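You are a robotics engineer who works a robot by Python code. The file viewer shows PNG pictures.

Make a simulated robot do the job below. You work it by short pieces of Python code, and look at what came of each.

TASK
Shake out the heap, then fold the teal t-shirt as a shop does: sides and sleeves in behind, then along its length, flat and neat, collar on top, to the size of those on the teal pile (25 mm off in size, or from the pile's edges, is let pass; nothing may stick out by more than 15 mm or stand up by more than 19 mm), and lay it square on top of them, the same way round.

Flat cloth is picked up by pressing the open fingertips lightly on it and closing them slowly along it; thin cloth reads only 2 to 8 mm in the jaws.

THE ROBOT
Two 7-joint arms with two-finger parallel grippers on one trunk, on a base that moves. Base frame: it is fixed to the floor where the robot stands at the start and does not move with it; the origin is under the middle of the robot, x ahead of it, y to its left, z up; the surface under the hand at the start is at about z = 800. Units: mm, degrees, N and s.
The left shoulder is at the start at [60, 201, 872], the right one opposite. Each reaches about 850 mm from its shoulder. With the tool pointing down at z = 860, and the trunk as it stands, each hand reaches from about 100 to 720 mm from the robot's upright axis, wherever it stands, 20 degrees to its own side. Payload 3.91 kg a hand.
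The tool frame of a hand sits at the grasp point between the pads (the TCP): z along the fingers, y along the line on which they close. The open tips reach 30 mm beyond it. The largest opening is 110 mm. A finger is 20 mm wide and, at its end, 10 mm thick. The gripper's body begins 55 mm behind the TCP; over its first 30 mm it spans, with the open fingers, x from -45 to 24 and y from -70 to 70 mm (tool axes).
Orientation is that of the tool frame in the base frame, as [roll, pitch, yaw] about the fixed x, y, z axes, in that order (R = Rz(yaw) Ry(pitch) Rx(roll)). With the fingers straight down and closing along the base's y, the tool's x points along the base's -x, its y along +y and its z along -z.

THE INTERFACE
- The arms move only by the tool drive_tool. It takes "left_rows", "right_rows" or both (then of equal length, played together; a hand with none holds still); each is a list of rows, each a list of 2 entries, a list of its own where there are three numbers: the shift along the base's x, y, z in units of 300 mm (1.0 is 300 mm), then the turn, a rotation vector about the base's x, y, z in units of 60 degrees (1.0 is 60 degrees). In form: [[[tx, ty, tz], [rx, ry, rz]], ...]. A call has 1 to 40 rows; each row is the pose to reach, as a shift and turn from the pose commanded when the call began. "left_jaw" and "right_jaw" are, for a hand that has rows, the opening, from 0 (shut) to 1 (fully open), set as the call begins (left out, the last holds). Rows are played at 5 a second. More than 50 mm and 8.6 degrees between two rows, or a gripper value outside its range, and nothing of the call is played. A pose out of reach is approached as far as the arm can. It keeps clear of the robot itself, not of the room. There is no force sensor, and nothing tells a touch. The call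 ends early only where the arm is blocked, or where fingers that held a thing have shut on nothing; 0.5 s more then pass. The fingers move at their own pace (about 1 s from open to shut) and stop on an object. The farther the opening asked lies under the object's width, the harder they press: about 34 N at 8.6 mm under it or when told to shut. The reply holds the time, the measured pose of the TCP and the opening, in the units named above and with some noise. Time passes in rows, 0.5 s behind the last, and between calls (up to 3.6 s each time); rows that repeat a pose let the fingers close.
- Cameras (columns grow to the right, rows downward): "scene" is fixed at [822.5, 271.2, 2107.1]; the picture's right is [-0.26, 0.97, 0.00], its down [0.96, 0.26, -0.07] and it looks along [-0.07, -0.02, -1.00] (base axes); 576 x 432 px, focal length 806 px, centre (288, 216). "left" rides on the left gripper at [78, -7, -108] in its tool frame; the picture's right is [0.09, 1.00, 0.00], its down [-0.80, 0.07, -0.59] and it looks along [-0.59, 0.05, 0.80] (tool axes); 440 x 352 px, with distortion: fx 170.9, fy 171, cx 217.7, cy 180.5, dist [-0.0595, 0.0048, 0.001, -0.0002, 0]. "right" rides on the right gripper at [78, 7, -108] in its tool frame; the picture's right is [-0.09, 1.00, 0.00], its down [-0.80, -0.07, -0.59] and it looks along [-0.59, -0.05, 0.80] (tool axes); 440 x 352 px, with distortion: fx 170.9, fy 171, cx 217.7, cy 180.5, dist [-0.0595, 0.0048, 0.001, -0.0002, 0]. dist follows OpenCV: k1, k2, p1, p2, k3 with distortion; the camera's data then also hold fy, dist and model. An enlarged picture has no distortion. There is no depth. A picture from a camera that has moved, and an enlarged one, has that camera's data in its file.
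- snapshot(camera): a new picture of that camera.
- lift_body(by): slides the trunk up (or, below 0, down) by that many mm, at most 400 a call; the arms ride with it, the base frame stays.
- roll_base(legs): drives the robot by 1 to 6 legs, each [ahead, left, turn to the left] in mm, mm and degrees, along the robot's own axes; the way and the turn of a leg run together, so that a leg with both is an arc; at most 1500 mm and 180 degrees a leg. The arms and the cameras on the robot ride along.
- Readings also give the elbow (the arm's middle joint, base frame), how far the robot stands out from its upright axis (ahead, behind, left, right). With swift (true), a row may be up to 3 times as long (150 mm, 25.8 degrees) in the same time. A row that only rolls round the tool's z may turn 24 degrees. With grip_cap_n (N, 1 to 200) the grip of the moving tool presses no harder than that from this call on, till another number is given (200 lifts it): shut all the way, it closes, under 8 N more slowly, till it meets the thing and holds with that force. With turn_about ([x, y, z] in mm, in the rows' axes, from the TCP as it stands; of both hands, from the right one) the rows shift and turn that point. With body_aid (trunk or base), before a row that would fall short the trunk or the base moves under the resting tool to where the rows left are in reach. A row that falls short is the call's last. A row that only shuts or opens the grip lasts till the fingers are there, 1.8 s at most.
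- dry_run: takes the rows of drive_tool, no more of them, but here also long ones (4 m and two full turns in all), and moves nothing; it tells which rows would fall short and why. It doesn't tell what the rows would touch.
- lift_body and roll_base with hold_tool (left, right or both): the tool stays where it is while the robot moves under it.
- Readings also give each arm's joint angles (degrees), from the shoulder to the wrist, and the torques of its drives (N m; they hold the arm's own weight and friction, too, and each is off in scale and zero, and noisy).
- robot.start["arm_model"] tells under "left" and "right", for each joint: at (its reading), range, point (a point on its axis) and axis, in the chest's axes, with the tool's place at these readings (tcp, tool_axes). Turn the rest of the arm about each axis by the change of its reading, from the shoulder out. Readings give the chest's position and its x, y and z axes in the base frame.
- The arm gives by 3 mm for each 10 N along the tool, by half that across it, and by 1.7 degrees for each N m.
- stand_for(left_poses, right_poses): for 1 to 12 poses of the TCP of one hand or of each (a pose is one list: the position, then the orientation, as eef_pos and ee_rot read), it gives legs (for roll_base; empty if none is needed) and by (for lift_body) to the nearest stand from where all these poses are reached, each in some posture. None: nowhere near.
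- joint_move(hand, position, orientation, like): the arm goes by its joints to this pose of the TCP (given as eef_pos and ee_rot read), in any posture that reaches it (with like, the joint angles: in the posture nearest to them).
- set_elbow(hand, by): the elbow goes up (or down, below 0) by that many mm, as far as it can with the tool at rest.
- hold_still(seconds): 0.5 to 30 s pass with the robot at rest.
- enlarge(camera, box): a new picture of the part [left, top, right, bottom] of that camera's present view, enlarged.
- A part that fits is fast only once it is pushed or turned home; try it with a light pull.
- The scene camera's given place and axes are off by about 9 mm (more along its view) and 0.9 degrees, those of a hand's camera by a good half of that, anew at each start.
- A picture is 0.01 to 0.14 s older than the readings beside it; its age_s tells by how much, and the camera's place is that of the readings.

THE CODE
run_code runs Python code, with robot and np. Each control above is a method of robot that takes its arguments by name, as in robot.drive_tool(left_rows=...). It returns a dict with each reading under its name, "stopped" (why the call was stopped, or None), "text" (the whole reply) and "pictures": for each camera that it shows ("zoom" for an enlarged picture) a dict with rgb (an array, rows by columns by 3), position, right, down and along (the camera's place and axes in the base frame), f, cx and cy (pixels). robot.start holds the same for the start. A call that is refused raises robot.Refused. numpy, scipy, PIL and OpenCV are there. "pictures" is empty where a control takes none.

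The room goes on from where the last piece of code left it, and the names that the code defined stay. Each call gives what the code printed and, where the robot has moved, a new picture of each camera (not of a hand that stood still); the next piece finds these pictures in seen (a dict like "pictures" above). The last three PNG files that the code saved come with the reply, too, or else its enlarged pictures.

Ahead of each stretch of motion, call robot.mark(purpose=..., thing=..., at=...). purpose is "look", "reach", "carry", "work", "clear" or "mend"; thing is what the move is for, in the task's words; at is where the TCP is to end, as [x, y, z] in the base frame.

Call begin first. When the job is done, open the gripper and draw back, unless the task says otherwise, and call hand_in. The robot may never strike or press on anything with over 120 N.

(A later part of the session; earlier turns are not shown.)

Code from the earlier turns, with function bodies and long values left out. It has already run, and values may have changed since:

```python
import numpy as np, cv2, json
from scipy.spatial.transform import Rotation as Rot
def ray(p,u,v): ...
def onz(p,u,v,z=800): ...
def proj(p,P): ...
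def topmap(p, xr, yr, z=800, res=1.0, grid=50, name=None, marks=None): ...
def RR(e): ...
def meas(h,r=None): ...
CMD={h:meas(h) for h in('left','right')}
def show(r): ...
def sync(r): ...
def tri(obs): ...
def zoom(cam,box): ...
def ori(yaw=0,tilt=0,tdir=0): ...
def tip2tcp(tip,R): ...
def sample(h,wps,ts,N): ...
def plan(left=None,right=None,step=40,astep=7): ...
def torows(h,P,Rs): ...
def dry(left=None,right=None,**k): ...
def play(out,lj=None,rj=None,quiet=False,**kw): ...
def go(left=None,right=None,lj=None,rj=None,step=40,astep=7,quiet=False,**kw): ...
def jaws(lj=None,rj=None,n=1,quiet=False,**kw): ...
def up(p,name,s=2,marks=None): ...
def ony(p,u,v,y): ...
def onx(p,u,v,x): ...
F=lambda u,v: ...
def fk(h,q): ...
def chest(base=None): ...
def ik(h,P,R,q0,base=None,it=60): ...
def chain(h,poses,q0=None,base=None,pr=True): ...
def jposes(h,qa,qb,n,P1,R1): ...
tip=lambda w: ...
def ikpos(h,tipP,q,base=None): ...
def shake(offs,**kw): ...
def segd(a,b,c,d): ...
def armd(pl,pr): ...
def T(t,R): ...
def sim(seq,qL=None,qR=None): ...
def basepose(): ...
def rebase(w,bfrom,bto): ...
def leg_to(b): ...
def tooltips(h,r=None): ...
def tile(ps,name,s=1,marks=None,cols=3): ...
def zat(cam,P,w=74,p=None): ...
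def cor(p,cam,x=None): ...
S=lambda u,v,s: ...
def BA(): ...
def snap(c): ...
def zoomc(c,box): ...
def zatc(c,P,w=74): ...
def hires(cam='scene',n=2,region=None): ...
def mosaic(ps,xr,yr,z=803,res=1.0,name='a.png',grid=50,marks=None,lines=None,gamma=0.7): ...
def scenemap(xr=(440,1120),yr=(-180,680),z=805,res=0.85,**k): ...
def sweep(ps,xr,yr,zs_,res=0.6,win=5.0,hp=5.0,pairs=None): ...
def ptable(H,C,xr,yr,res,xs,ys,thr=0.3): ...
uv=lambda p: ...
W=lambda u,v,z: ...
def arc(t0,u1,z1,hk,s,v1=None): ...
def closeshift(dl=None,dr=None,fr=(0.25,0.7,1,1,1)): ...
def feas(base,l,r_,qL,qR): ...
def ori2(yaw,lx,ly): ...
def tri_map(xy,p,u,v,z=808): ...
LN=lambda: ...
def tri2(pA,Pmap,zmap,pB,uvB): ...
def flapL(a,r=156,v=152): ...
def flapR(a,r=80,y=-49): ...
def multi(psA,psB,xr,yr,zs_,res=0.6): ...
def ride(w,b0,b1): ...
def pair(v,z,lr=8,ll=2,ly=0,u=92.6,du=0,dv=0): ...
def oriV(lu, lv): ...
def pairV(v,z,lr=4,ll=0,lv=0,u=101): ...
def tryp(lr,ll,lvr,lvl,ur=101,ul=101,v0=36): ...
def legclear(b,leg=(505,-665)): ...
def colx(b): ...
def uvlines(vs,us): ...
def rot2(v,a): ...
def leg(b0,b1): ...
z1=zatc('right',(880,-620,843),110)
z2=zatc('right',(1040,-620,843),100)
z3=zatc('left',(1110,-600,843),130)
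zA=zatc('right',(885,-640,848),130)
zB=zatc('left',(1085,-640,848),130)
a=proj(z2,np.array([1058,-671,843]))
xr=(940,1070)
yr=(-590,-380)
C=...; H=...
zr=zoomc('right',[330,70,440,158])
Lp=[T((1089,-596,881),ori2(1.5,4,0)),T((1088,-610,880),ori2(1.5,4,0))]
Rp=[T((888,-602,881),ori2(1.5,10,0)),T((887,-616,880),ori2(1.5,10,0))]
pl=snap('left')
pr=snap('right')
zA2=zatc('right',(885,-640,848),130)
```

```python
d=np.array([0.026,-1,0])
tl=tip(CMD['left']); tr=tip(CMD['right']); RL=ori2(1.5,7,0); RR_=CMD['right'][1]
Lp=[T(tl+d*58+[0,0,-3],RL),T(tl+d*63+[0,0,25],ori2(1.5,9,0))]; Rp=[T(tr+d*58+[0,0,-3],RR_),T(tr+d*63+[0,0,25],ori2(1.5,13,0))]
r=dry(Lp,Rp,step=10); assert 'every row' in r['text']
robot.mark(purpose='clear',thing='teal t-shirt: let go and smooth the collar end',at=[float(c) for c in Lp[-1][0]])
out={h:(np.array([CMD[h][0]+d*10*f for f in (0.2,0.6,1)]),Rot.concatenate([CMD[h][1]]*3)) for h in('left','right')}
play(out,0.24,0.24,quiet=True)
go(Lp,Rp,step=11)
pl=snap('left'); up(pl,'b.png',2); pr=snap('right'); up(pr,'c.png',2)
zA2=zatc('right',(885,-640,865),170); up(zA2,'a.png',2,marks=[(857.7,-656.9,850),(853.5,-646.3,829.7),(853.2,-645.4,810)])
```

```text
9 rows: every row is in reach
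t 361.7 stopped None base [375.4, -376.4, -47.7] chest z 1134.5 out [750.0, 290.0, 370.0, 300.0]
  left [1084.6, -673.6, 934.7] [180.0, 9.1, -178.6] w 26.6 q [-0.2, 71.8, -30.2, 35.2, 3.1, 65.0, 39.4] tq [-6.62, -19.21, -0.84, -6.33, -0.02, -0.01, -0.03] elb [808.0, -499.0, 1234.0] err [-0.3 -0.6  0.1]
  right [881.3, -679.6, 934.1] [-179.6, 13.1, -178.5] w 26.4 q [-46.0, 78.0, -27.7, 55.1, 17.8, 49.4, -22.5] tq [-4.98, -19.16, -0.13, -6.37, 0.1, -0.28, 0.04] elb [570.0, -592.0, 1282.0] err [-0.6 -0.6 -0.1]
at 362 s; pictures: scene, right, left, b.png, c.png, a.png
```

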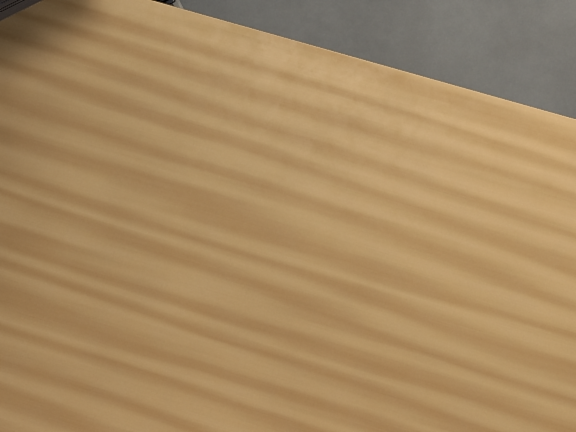

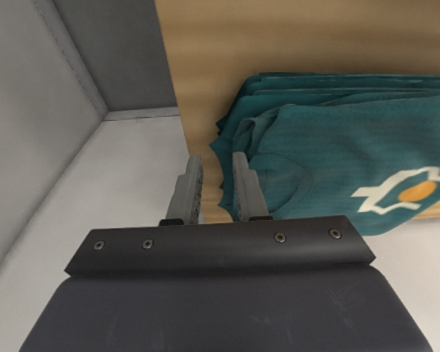

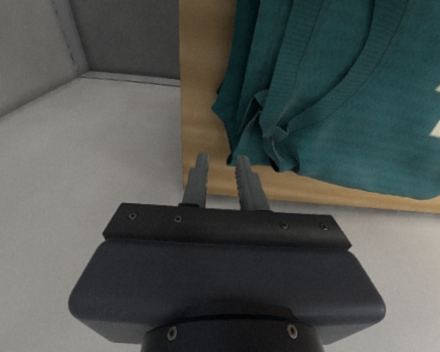

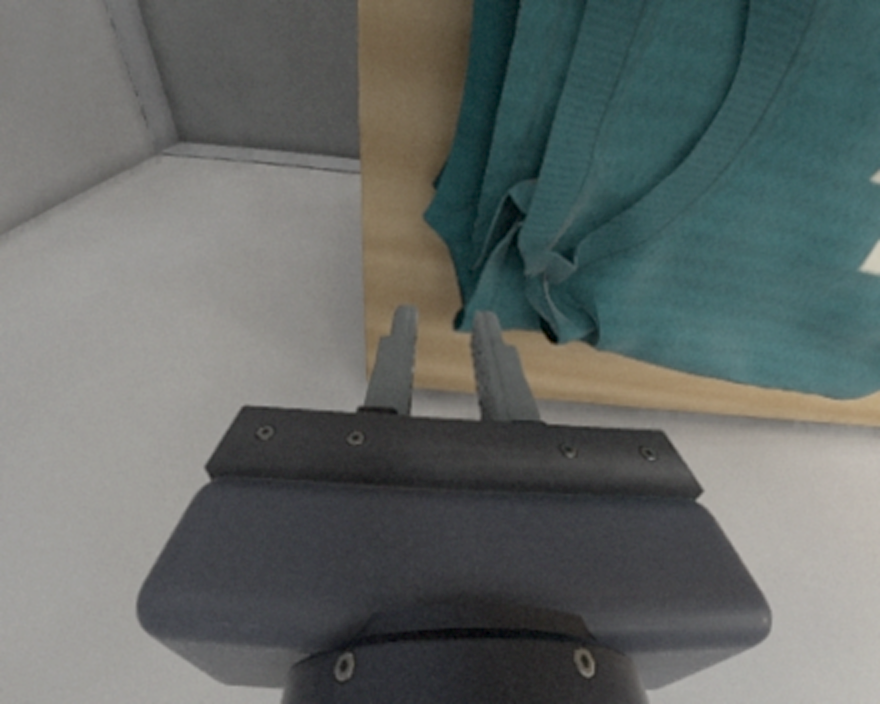

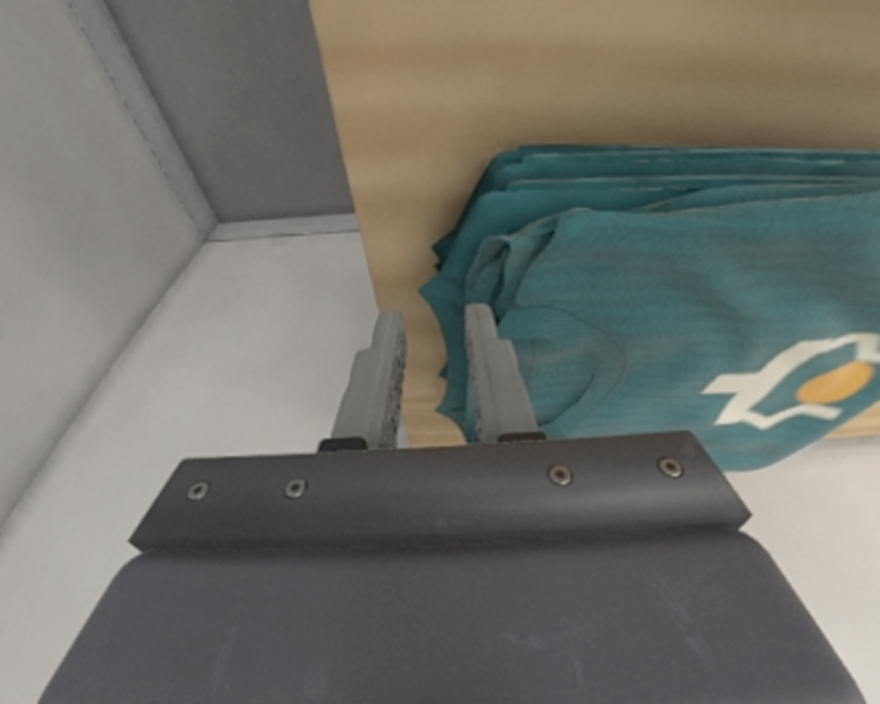

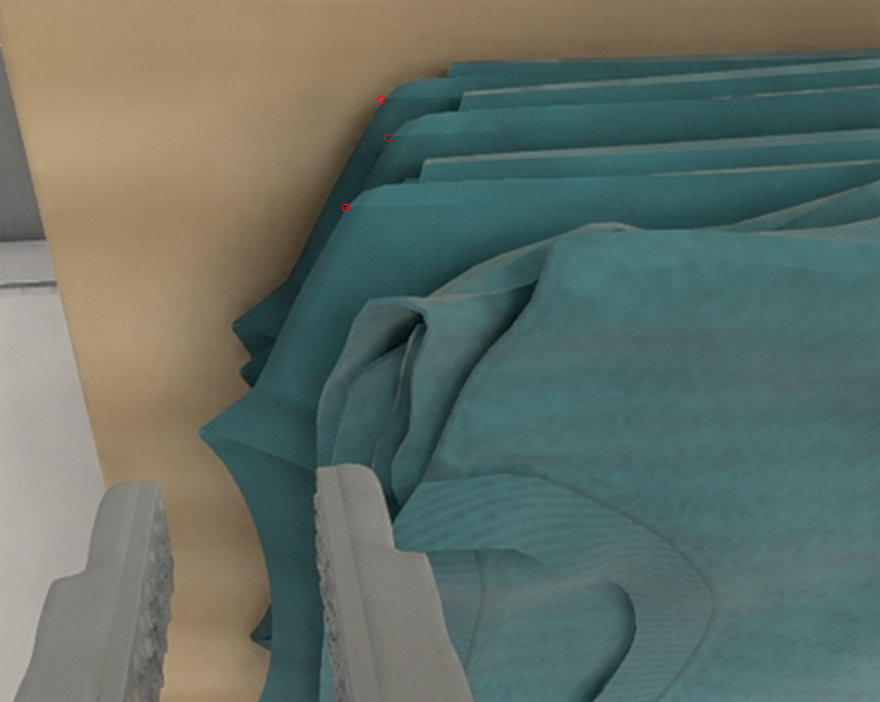

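```python
zl=zatc('left',(1075,-625,875),170); up(zl,'c.png',2)
mosaic([pr],(820,1120),(-700,-300),875,0.4,name='a.png',grid=25)
mosaic([pl],(940,1200),(-700,-350),875,0.35,name='b.png',grid=25)
pl_rel,pr_rel=pl,pr; zl_rel=zl; zr_rel=zA2; print(pl['position'],pr['position'])
```

```text
[ 983.69048758 -687.75254744 1032.87120075] [ 781.53081851 -675.26467957 1012.71768819]
at 362 s; pictures: c.png, a.png, b.png
```

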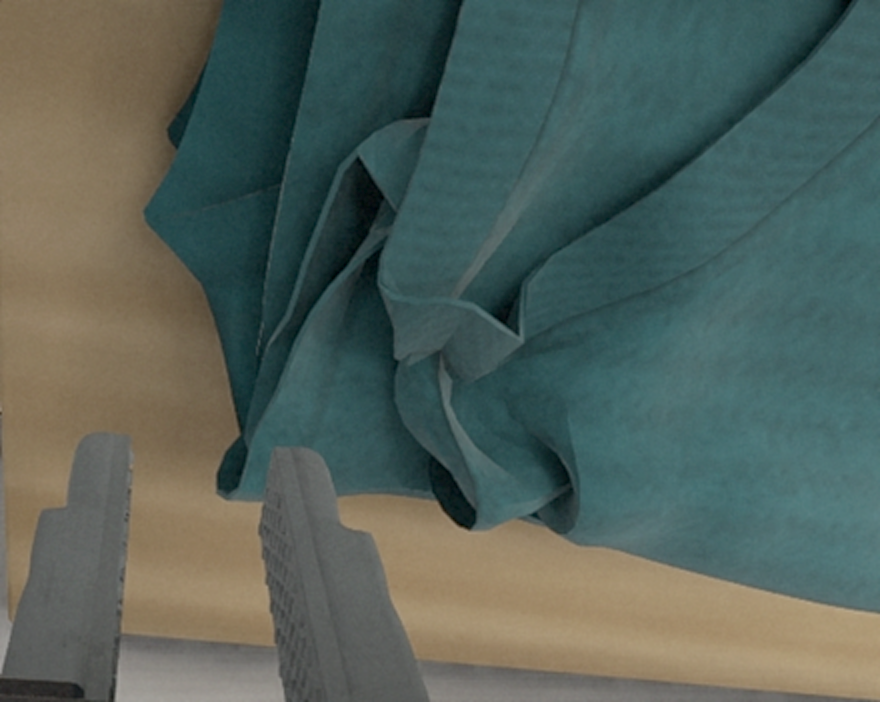

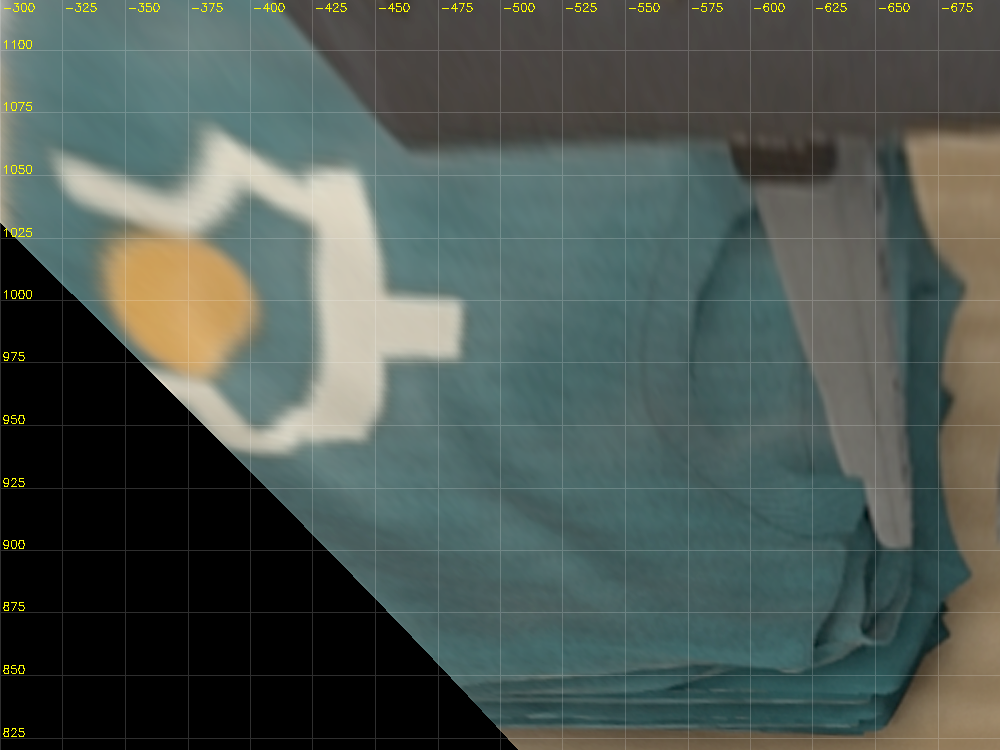

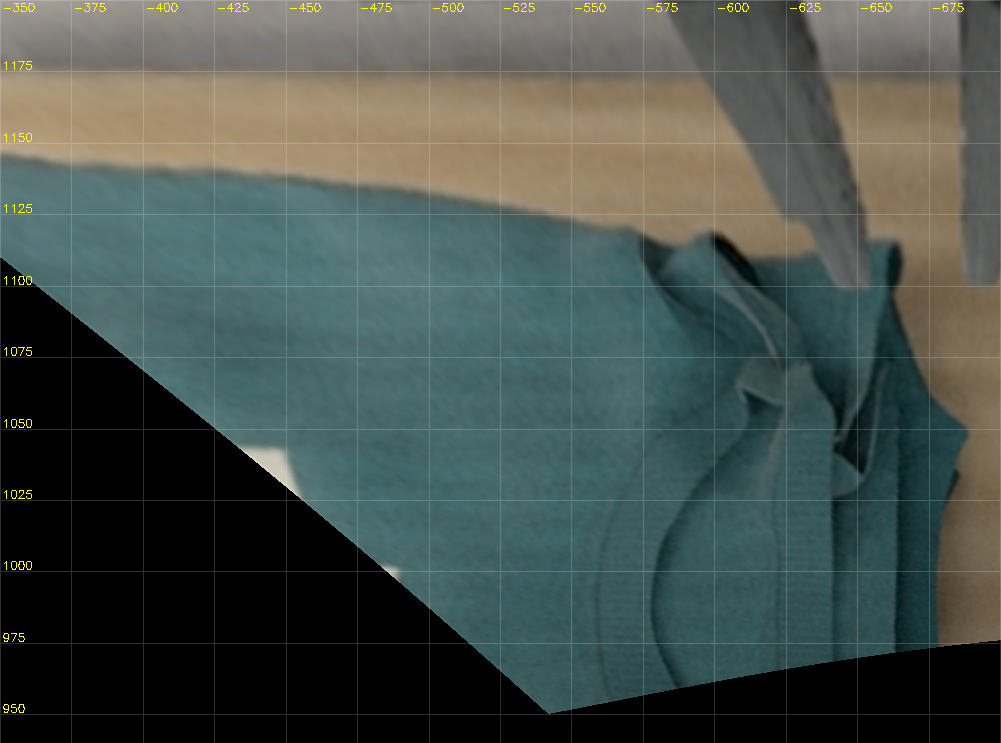

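```python
robot.mark(purpose='mend',thing='teal t-shirt: shoulders',at=[1088,-590,950])
go([T((1092,-590,922),ori2(0,4,0))],[T((885,-600,922),ori2(0,10,0))],lj=0.36,rj=0.36,step=20)
pl=snap('left'); pr=snap('right')
zl=zatc('left',(1075,-625,875),150); up(zl,'b.png',2)
zr=zatc('right',(885,-640,865),150); up(zr,'c.png',2)
mosaic([pl,pr],(820,1200),(-700,-250),875,0.45,name='a.png',grid=25)
```

```text
t 363.1 stopped None base [375.4, -376.4, -47.7] chest z 1135.5 out [690.0, 290.0, 440.0, 300.0]
  left [1090.1, -589.7, 951.6] [-179.9, 4.3, -180.0] w 39.6 q [3.9, 61.0, -28.3, 49.6, 3.7, 62.5, 29.4] tq [-6.57, -18.18, -0.82, -5.95, 0.0, 0.05, 0.0] elb [820.0, -453.0, 1283.0] err [ 0.2  0.3 -0.3]
  right [879.9, -600.3, 951.8] [-179.8, 10.2, 179.8] w 39.4 q [-55.4, 78.4, -29.9, 56.0, 19.4, 53.7, -13.5] tq [-4.08, -19.2, -0.92, -5.94, -0.06, -0.16, 0.03] elb [567.0, -539.0, 1293.0] err [ 0.1 -0.3  0.3]
at 363 s; pictures: scene, right, left, b.png, c.png, a.png
```

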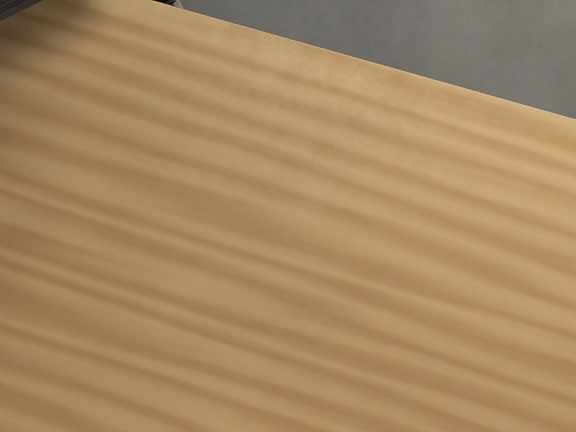

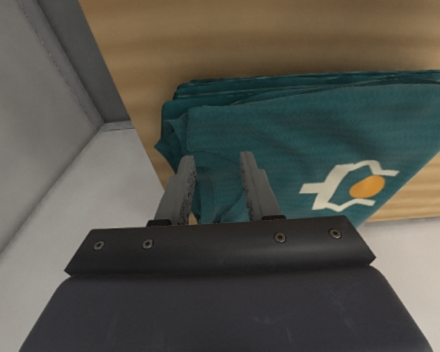

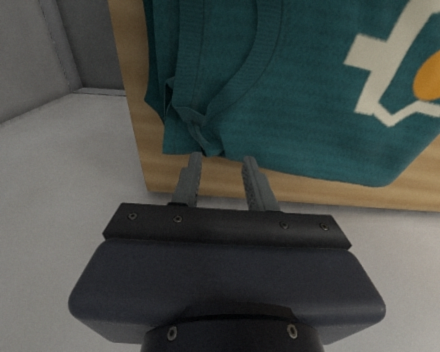

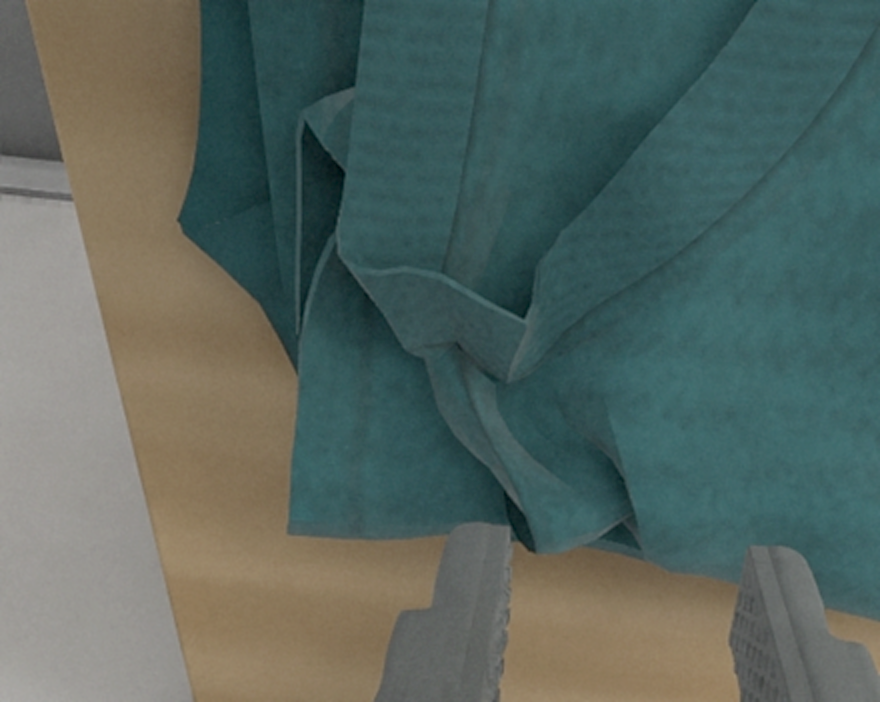

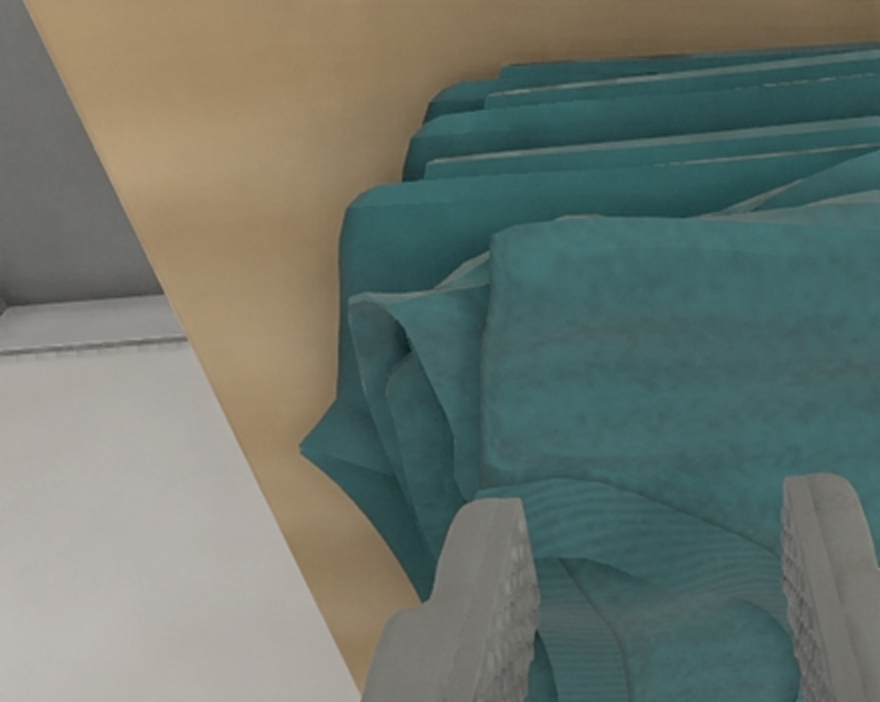

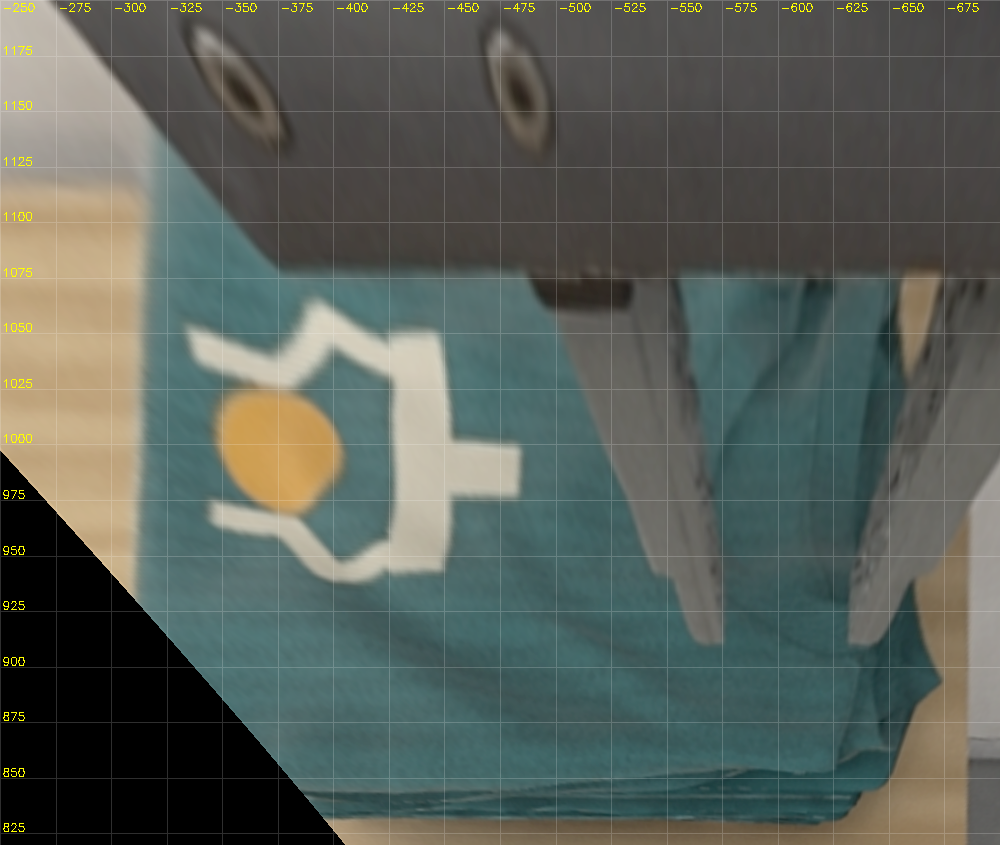

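```python
for nm,a,b in(('far hem corner top',(232,498),(288,531)),('far shoulder corner',(474,529),(537,553)),('far pleat',(572,487),(633,514)),('collar curl A',(380,283),(338,254)),('collar curl B',(522,340),(526,322)),('rib root',(440,352),(455,345)),('rib root2',(397,359),(414,354)),('flap corner',(358,155),(303,117)),('pile tip',(144,213),(178,221))):
    print(nm,tri([(zl_rel,*S(*a,2)),(zl,*S(*b,2))]))
for nm,a,b in(('near shoulder corner',(552,245),(494,238)),('near rib root',(424,482),(480,491)),('hem fold front',(369,299),(349,298)),('hem inner',(424,322),(408,340)),('hem top edge',(394,487),(456,485)),('pile corner',(346,208),(345,210)),('pile tip',(200,432),(299,449))):
    print(nm,tri([(zr_rel,*S(*a,2)),(zr,*S(*b,2))]))
xr=(850,935);yr=(-670,-560)
H,C=sweep([zr_rel,zr],xr,yr,np.arange(850,900,1.0),res=0.3,win=3.5)
ptable(H,C,xr,yr,0.3,range(925,852,-6),range(-570,-668,-6),thr=0.3)
xr=(1020,1130);yr=(-670,-540)
H,C=sweep([zl_rel,zl],xr,yr,np.arange(850,905,1.0),res=0.3,win=3.5)
ptable(H,C,xr,yr,0.3,range(1122,1025,-6),range(-550,-668,-6),thr=0.3)
```

```text
far hem corner top (array([1114.4, -661.4,  877.8]), [0.1, 0.1])
far shoulder corner (array([1106.9, -606. ,  890. ]), [0.2, 0.2])
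far pleat (array([1096.4, -586.5,  886.3]), [1.6, 1.6])
collar curl A (array([1052.5, -643.4,  884.9]), [0.1, 0.1])
collar curl B (array([1062.5, -610.6,  881.8]), [0.1, 0.1])
rib root (array([1069.6, -624.2,  877.3]), [0.0, 0.0])
rib root2 (array([1072.6, -632.4,  876.5]), [0.1, 0.1])
flap corner (array([1034.7, -650.5,  872. ]), [0.2, 0.2])
pile tip (array([1063.8, -688.7,  837.9]), [0.2, 0.2])
near shoulder corner (array([ 854.1, -624.6,  876.8]), [0.1, 0.1])
near rib root (array([ 909.2, -639.7,  873.9]), [0.1, 0.1])
hem fold front (array([ 865. , -654.3,  871.4]), [0.0, 0.0])
hem inner (array([ 870.4, -644.3,  874.9]), [1.8, 1.8])
hem top edge (array([ 910.5, -645.7,  871.7]), [1.2, 1.2])
pile corner (array([ 857.6, -656.8,  850.9]), [0.0, 0.0])
pile tip (array([ 918.8, -691.4,  839.3]), [0.1, 0.1])
x\y   -570  -576  -582  -588  -594  -600  -606  -612  -618  -624  -630  -636  -642  -648  -654  -660  -666
 925   861   890   875   874   870   877   877   879   880   883     .     .   889   886   890   889   854
 919   865   868   874   875   874   872   872   876   879   888     .   871   895   899     .   889   855
 913   870   873   874   873   872   874   874   875   870   869   868   874   855   856   857   890   856
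 907   872   874   881   874   873   873   866   874   874   874   873   872   872   861   860   894   856
 901   874   874   874   875   874   874   873   874   875   876   874   872   850   866   862   896   858
 895   874   875   874   874   856   874   875   881   883   868   872   872   870   867   865   899   861
 889   876   876   875   875   874   874   874   874   874   875   873   872   870   869   866   899   863
 883   897   862   878   878   876   875   875   875   875   882   873   873   872   870   866   864   863
 877   873   869   871   870   872   876   876   876   877   876   875   874   873   872   899   863   864
 871   861   852   881   881   881   880   880   880   880   878   876   876   875   877   893   899   866
 865   865   865   864   883   858   850   853   858   880   878   878   865   866   867   884   899     .
 859   871   873   880   867   867   869   860   864   879   878   864   866   869   876   886   872     .
 853   851   862   862   881   880   880   880   863   883   872   867   856   868   885   879   879   850
x\y   -550  -556  -562  -568  -574  -580  -586  -592  -598  -604  -610  -616  -622  -628  -634  -640  -646  -652  -658  -664
1122     .   870   871   887   887   888   888   888   888   886   877   868   867   900   901     .   903   904   870   870
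1116     .     .   866   894   895   894   894   893   893   892   887   875   873   867     .     .     .     .   886   866
1110   903     .   886     .   902   880     .   851   867   850   885   882   877   871   872     .     .   881   891   866
1104   882     .   889   890   877   889   886   857   878   876   887   879   870   870   878   873   873   890   867   867
1098   889   889   854   891   890   891   891   887   887   886   889   885   873   872   871   873   875     .   861   853
1092   889   886   889   891   891   891   891   889   873   892   890   890   875   874   873   871   873   862   861   850
1086   881   886   888   889   886   888   888   887   881   882   883   881   876   874   875   871   871   867   893   900
1080   903   862   889   880   882   883   889   883   882   874   873   874   875   875   873   870   870   870   894   859
1074   904   874   876   878   881   882   874   877   874   874   874   874   876   876   875   871   872   874   897   862
1068   902   874   875   877   881   885   882   884   873   874   874   875   878   878   879   879   877   875   901   858
1062   902   904   874   875   877   879   895   872   872   873   875   878   880   881   882   882   880   875   860   859
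1056   893   900   874   882   883   879   876   874   872   870   870   868   869   886   885   884   885   873   858   859
1050   886   896   873   874   876   877   878   878   868   869   868   867   868   889   885   884   886   873   858   859
1044   876   887   890   874   875   876   877   871   869   869   867   868   894   887   879   879   875   874   859   859
1038   861   880   871   872   874   875   876   871   871   872   867   870   873   890   897   879   872   900   860   859
1032   863   869   870   871   872   871   871   871   872   876   869   873   874   875   903   878   866   901   860   860
1026   858   867   869   869   868   868   869   870   871   867   868   873   874   904   874   874   902   864   860   860
at 363 s; pictures: none, as the robot has not moved
```

```python
RLs=ori2(28,4,0); RRs=ori2(-8,10,0)
nl=np.array([-0.47,0.883,0]); nr=np.array([0.139,0.99,0])
cl=np.array([1096,-607,877.5]); cr=np.array([862,-621,874.0])
Lp=[T(cl+[0,0,24],RLs),T(cl,RLs)]; Rp=[T(cr+[0,0,24],RRs),T(cr,RRs)]
r=dry(Lp+[T((1110,-648,884),ori2(5,7,0))],Rp+[T((861,-645,884),ori2(-3,12,0))],step=12); assert 'every row' in r['text']
robot.mark(purpose='mend',thing='teal t-shirt: shoulders',at=[float(c) for c in Lp[-1][0]])
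go(Lp,Rp,lj=0.26,rj=0.28,step=[16,9])
zl=zatc('left',cl,130); up(zl,'b.png',2)
zr=zatc('right',cr,130); up(zr,'c.png',2)
```

```text
10 rows: every row is in reach
t 364.9 stopped None base [375.4, -376.4, -47.7] chest z 1135.5 out [710.0, 290.0, 420.0, 300.0]
  left [1093.8, -606.9, 907.2] [-178.1, 3.3, -152.0] w 28.6 q [4.5, 68.6, -31.9, 43.7, 9.3, 62.0, 56.5] tq [-6.52, -19.28, -0.78, -5.5, 0.07, -0.07, -0.07] elb [825.0, -473.0, 1243.0] err [-0.1  0.1 -0.2]
  right [857.0, -620.9, 903.6] [178.8, 9.9, 172.1] w 30.5 q [-53.4, 79.6, -29.4, 63.0, 21.4, 45.6, -10.6] tq [-4.11, -18.76, -1.15, -5.66, -0.04, -0.23, 0.06] elb [572.0, -548.0, 1284.0] err [0.2 0.1 0.1]
at 365 s; pictures: scene, right, left, b.png, c.png
```

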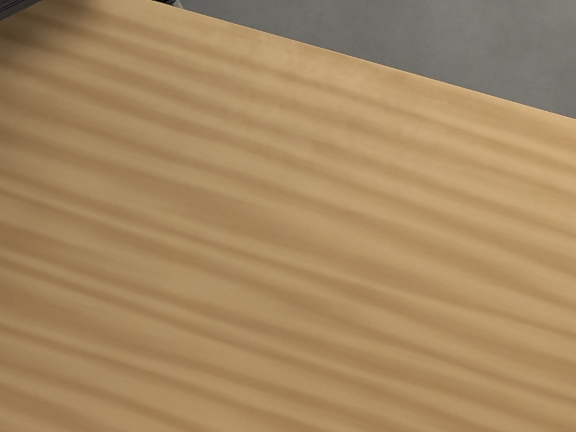

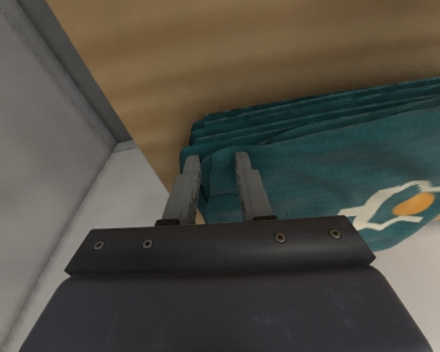

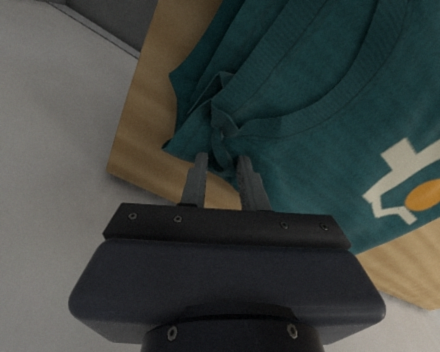

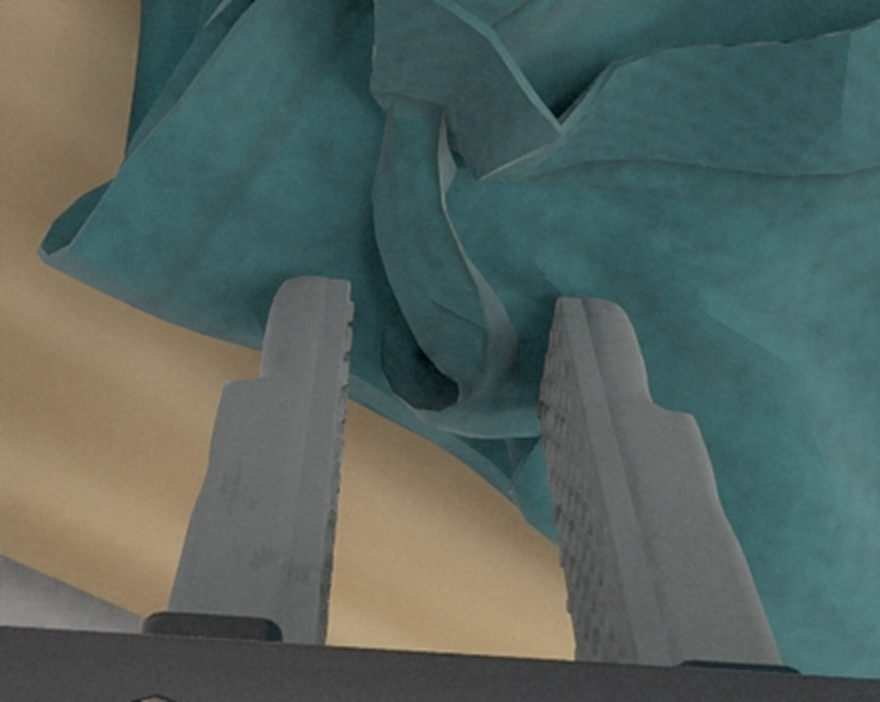

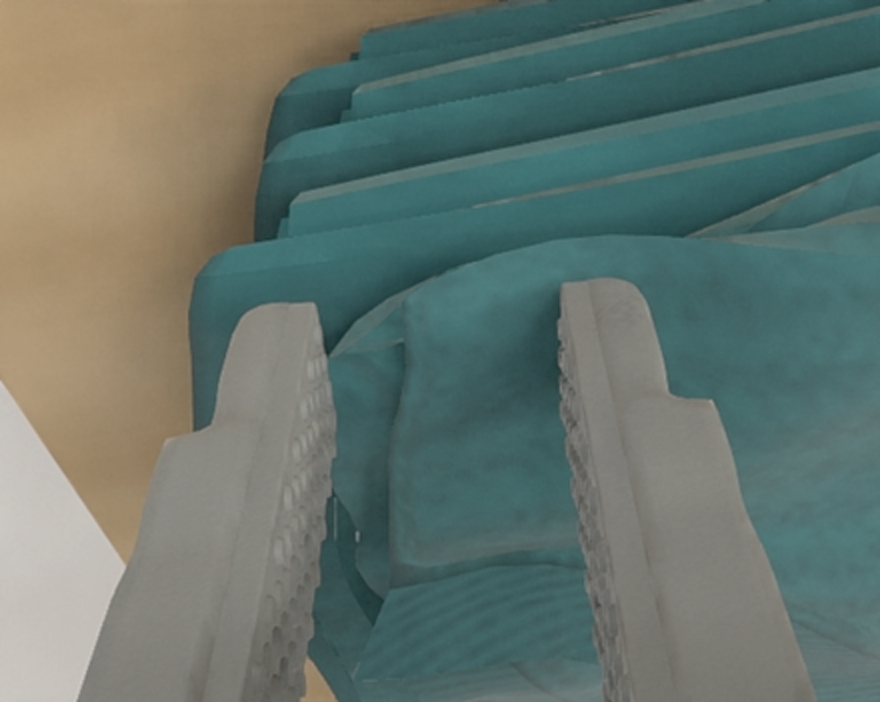

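```python
closeshift(nl*0,nr*8+[0,0,-2],fr=(0.4,0.8,1,1))
zl=zatc('left',cl,130); up(zl,'b.png',2)
zr=zatc('right',cr,130); up(zr,'c.png',2)
```

```text
t 366.2 stopped None base [375.4, -376.4, -47.7] chest z 1135.5 out [710.0, 290.0, 420.0, 300.0]
  left [1094.4, -607.3, 907.0] [-178.1, 3.2, -152.0] w 2.4 q [4.6, 68.8, -31.9, 43.2, 9.3, 62.3, 56.5] tq [-6.52, -19.01, -1.0, -5.85, 0.05, -0.08, -0.04] elb [826.0, -473.0, 1242.0] err [ 0.5 -0.3 -0.4]
  right [857.5, -613.5, 901.9] [178.8, 9.9, 172.1] w 2.8 q [-54.1, 79.9, -29.2, 63.0, 21.4, 45.4, -9.9] tq [-4.08, -17.5, -1.0, -5.74, -0.03, -0.1, 0.07] elb [572.0, -544.0, 1284.0] err [-0.4 -0.4  0.4]
at 366 s; pictures: scene, right, left, b.png, c.png
```

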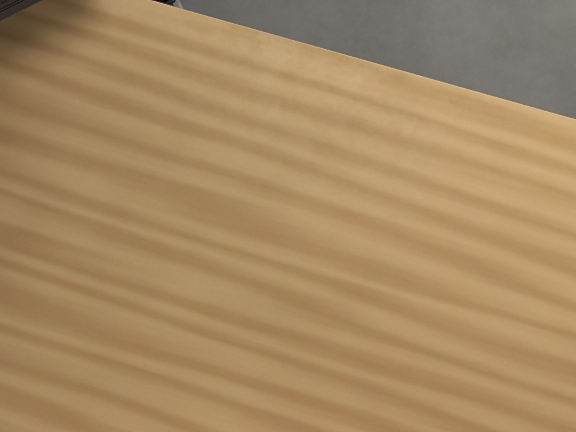

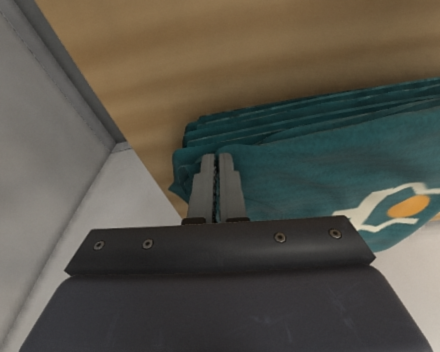

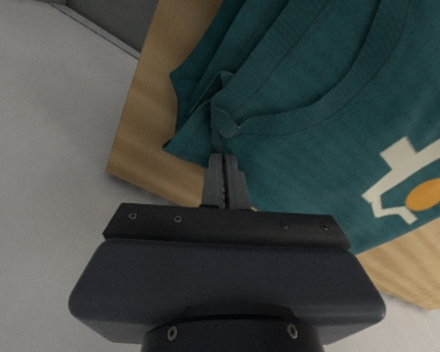

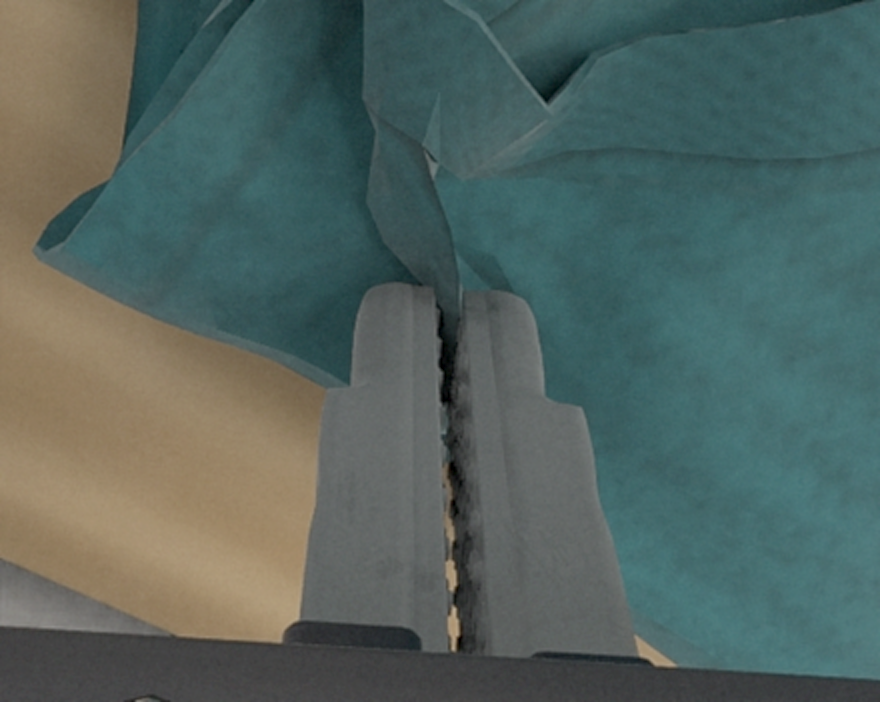

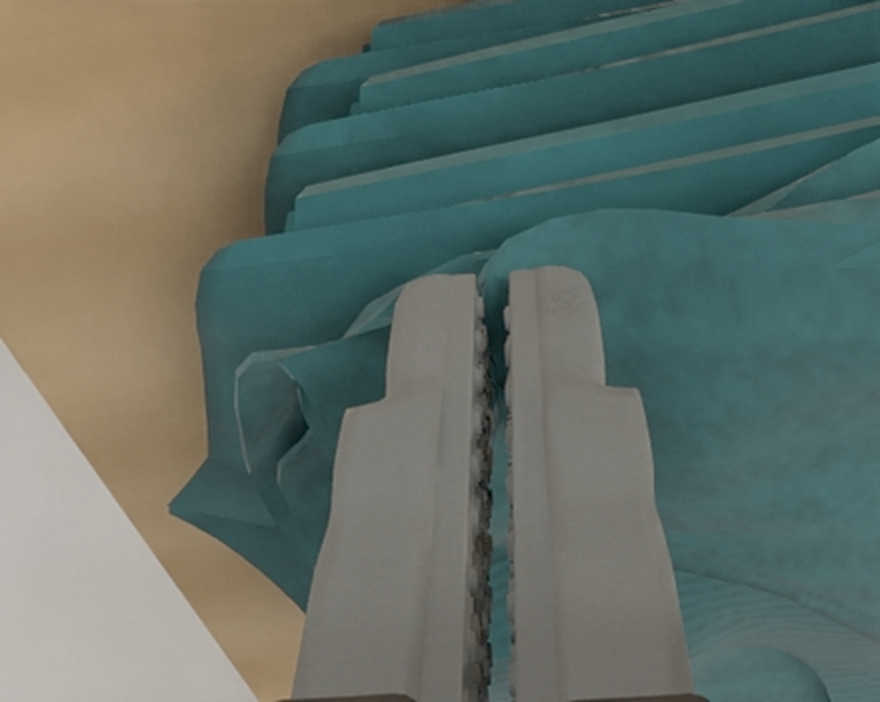

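```python
Lp=[T((1100,-614,888),ori2(20,4,0)),T((1108,-634,890),ori2(8,6,0))]
Rp=[T((863,-613,884),ori2(-7,10,0)),T((863,-632,888),ori2(-4,10,0))]
robot.mark(purpose='mend',thing='teal t-shirt: draw the top half over the hem',at=[float(c) for c in Lp[-1][0]])
go(Lp,Rp,step=7,astep=5)
pl=snap('left'); pr=snap('right')
zl=zatc('left',(1075,-635,875),170); up(zl,'b.png',2,marks=[(1114.4,-661.4,877.8),(1034.7,-650.5,872),(1063.8,-688.7,837.9)])
zr=zatc('right',(875,-635,865),170); up(zr,'c.png',2,marks=[(865,-654.3,871.4),(857.6,-656.8,850.9)])
mosaic([pl,pr],(820,1200),(-700,-250),875,0.45,name='a.png',grid=25)
```

```text
t 367.7 stopped None base [375.5, -376.4, -47.7] chest z 1135.5 out [740.0, 290.0, 410.0, 300.0]
  left [1105.1, -633.6, 919.5] [-179.1, 5.9, -171.7] w 2.4 q [5.1, 71.7, -29.4, 34.5, 5.4, 66.0, 40.8] tq [-6.75, -20.41, -0.52, -6.13, 0.13, -0.24, -0.06] elb [828.0, -479.0, 1226.0] err [ 0.2  0.4 -0.3]
  right [857.7, -632.5, 917.3] [179.2, 9.8, 175.7] w 2.8 q [-52.0, 78.0, -28.7, 62.3, 19.6, 47.4, -14.3] tq [-4.77, -18.18, -1.37, -5.86, -0.08, -0.22, 0.14] elb [568.0, -559.0, 1291.0] err [-0.1 -0.5 -0.2]
at 368 s; pictures: scene, right, left, b.png, c.png, a.png
```

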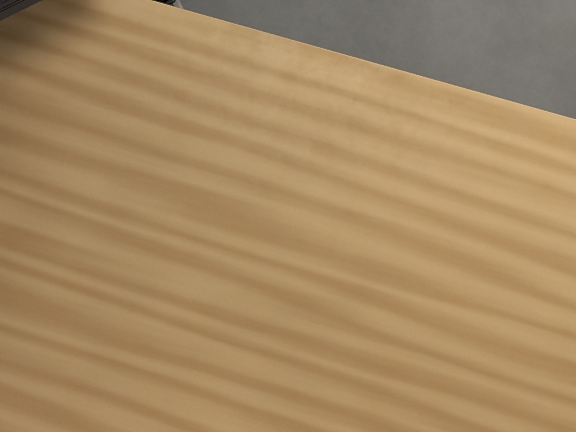

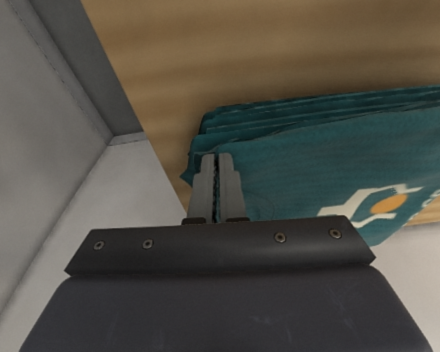

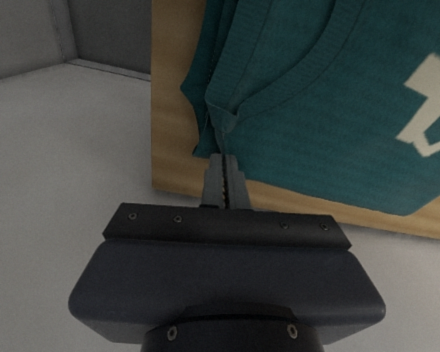

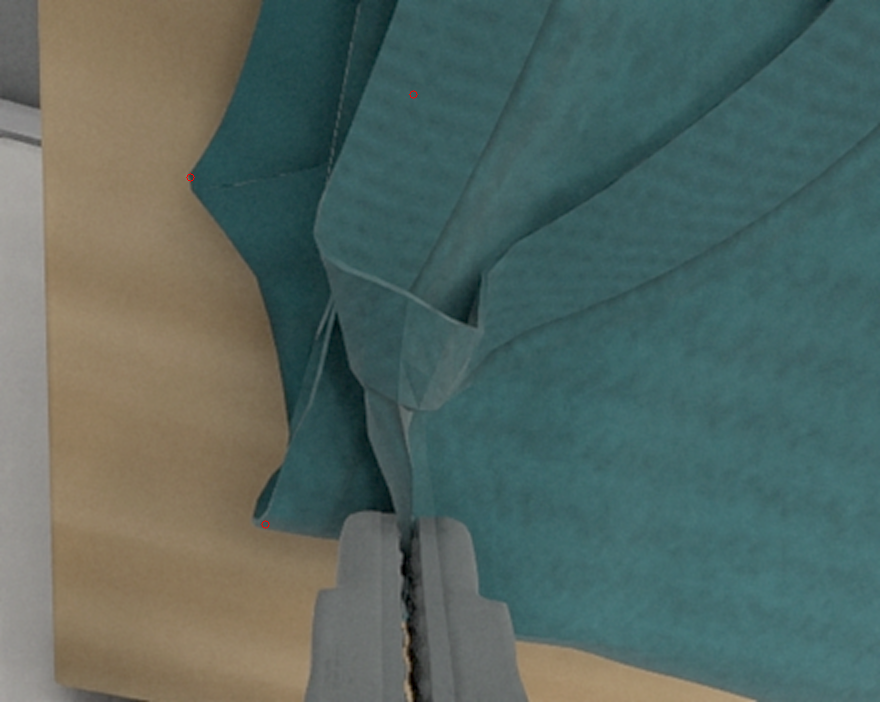

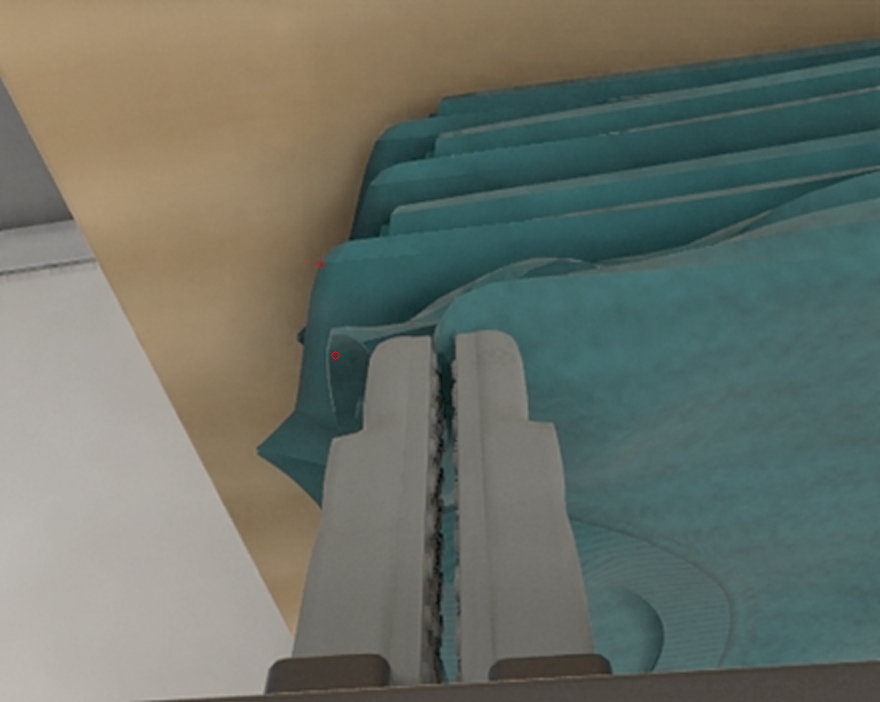

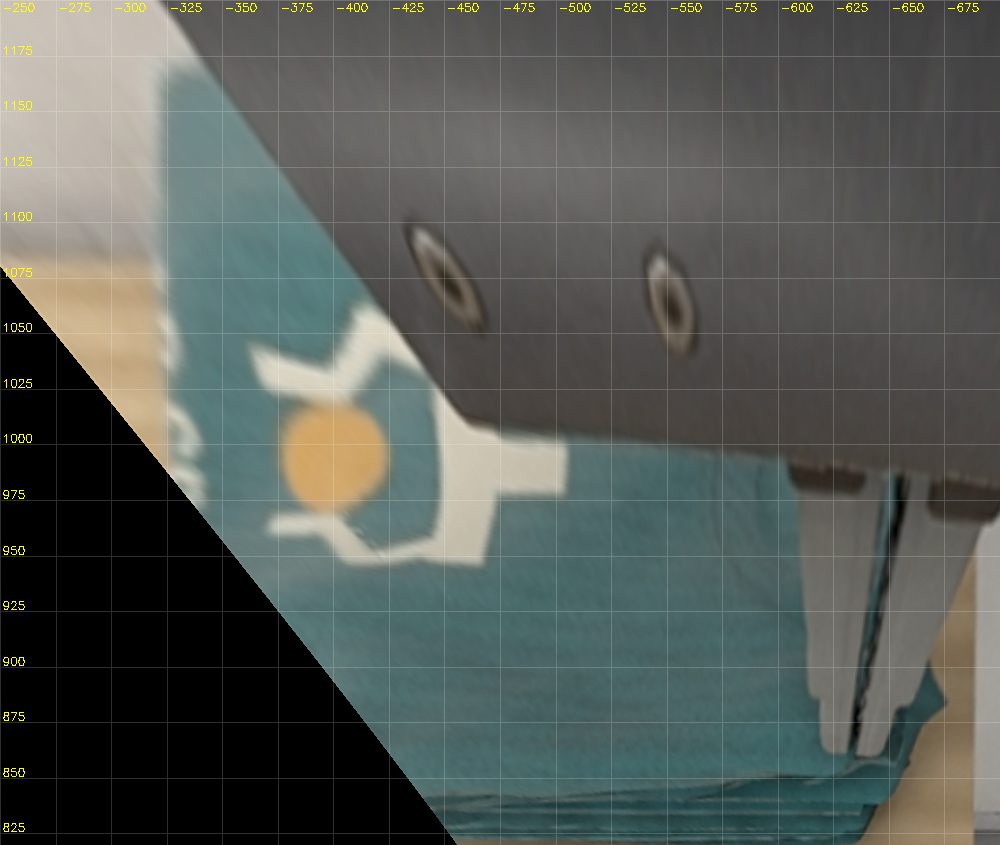

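```python
Lp=[T((1110,-652,889),ori2(4,9,0)),T((1111,-668,884),ori2(2,12,0))]
Rp=[T((863,-651,887),ori2(-3,11,0)),T((863,-668,882),ori2(-2,12,0))]
r=dry(Lp+[T((1111,-700,876),ori2(2,15,-6))],Rp+[T((863,-700,876),ori2(-2,13,0))],step=8)
assert 'every row' in r['text']
robot.mark(purpose='mend',thing='teal t-shirt: draw the top half over the hem',at=[float(c) for c in Lp[-1][0]])
go(Lp,Rp,step=8,astep=5)
pl=snap('left'); pr=snap('right')
zl=zatc('left',(1075,-655,875),170); up(zl,'b.png',2,marks=[(1114.4,-661.4,877.8),(1034.7,-650.5,872),(1063.8,-688.7,837.9)])
zr=zatc('right',(875,-635,865),200); up(zr,'c.png',2,marks=[(865,-654.3,871.4),(857.6,-656.8,850.9)])
mosaic([pl,pr],(820,1200),(-730,-280),875,0.45,name='a.png',grid=25)
```

```text
9 rows: every row is in reach
t 369.2 stopped None base [375.5, -376.4, -47.7] chest z 1135.5 out [760.0, 290.0, 390.0, 300.0]
  left [1104.6, -668.2, 913.7] [-179.4, 12.1, -177.9] w 2.4 q [1.9, 74.5, -30.8, 33.1, 2.6, 61.2, 39.9] tq [-6.52, -19.54, -0.52, -6.5, 0.05, -0.23, -0.12] elb [815.0, -498.0, 1217.0] err [-0.2 -0.2  0.4]
  right [856.9, -667.9, 911.4] [179.4, 11.9, 178.1] w 2.8 q [-47.5, 77.1, -27.3, 62.8, 18.9, 44.3, -20.4] tq [-4.22, -18.68, -1.0, -5.59, -0.09, -0.27, 0.06] elb [568.0, -585.0, 1290.0] err [0.1 0.1 0.1]
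at 369 s; pictures: scene, right, left, b.png, c.png, a.png
```

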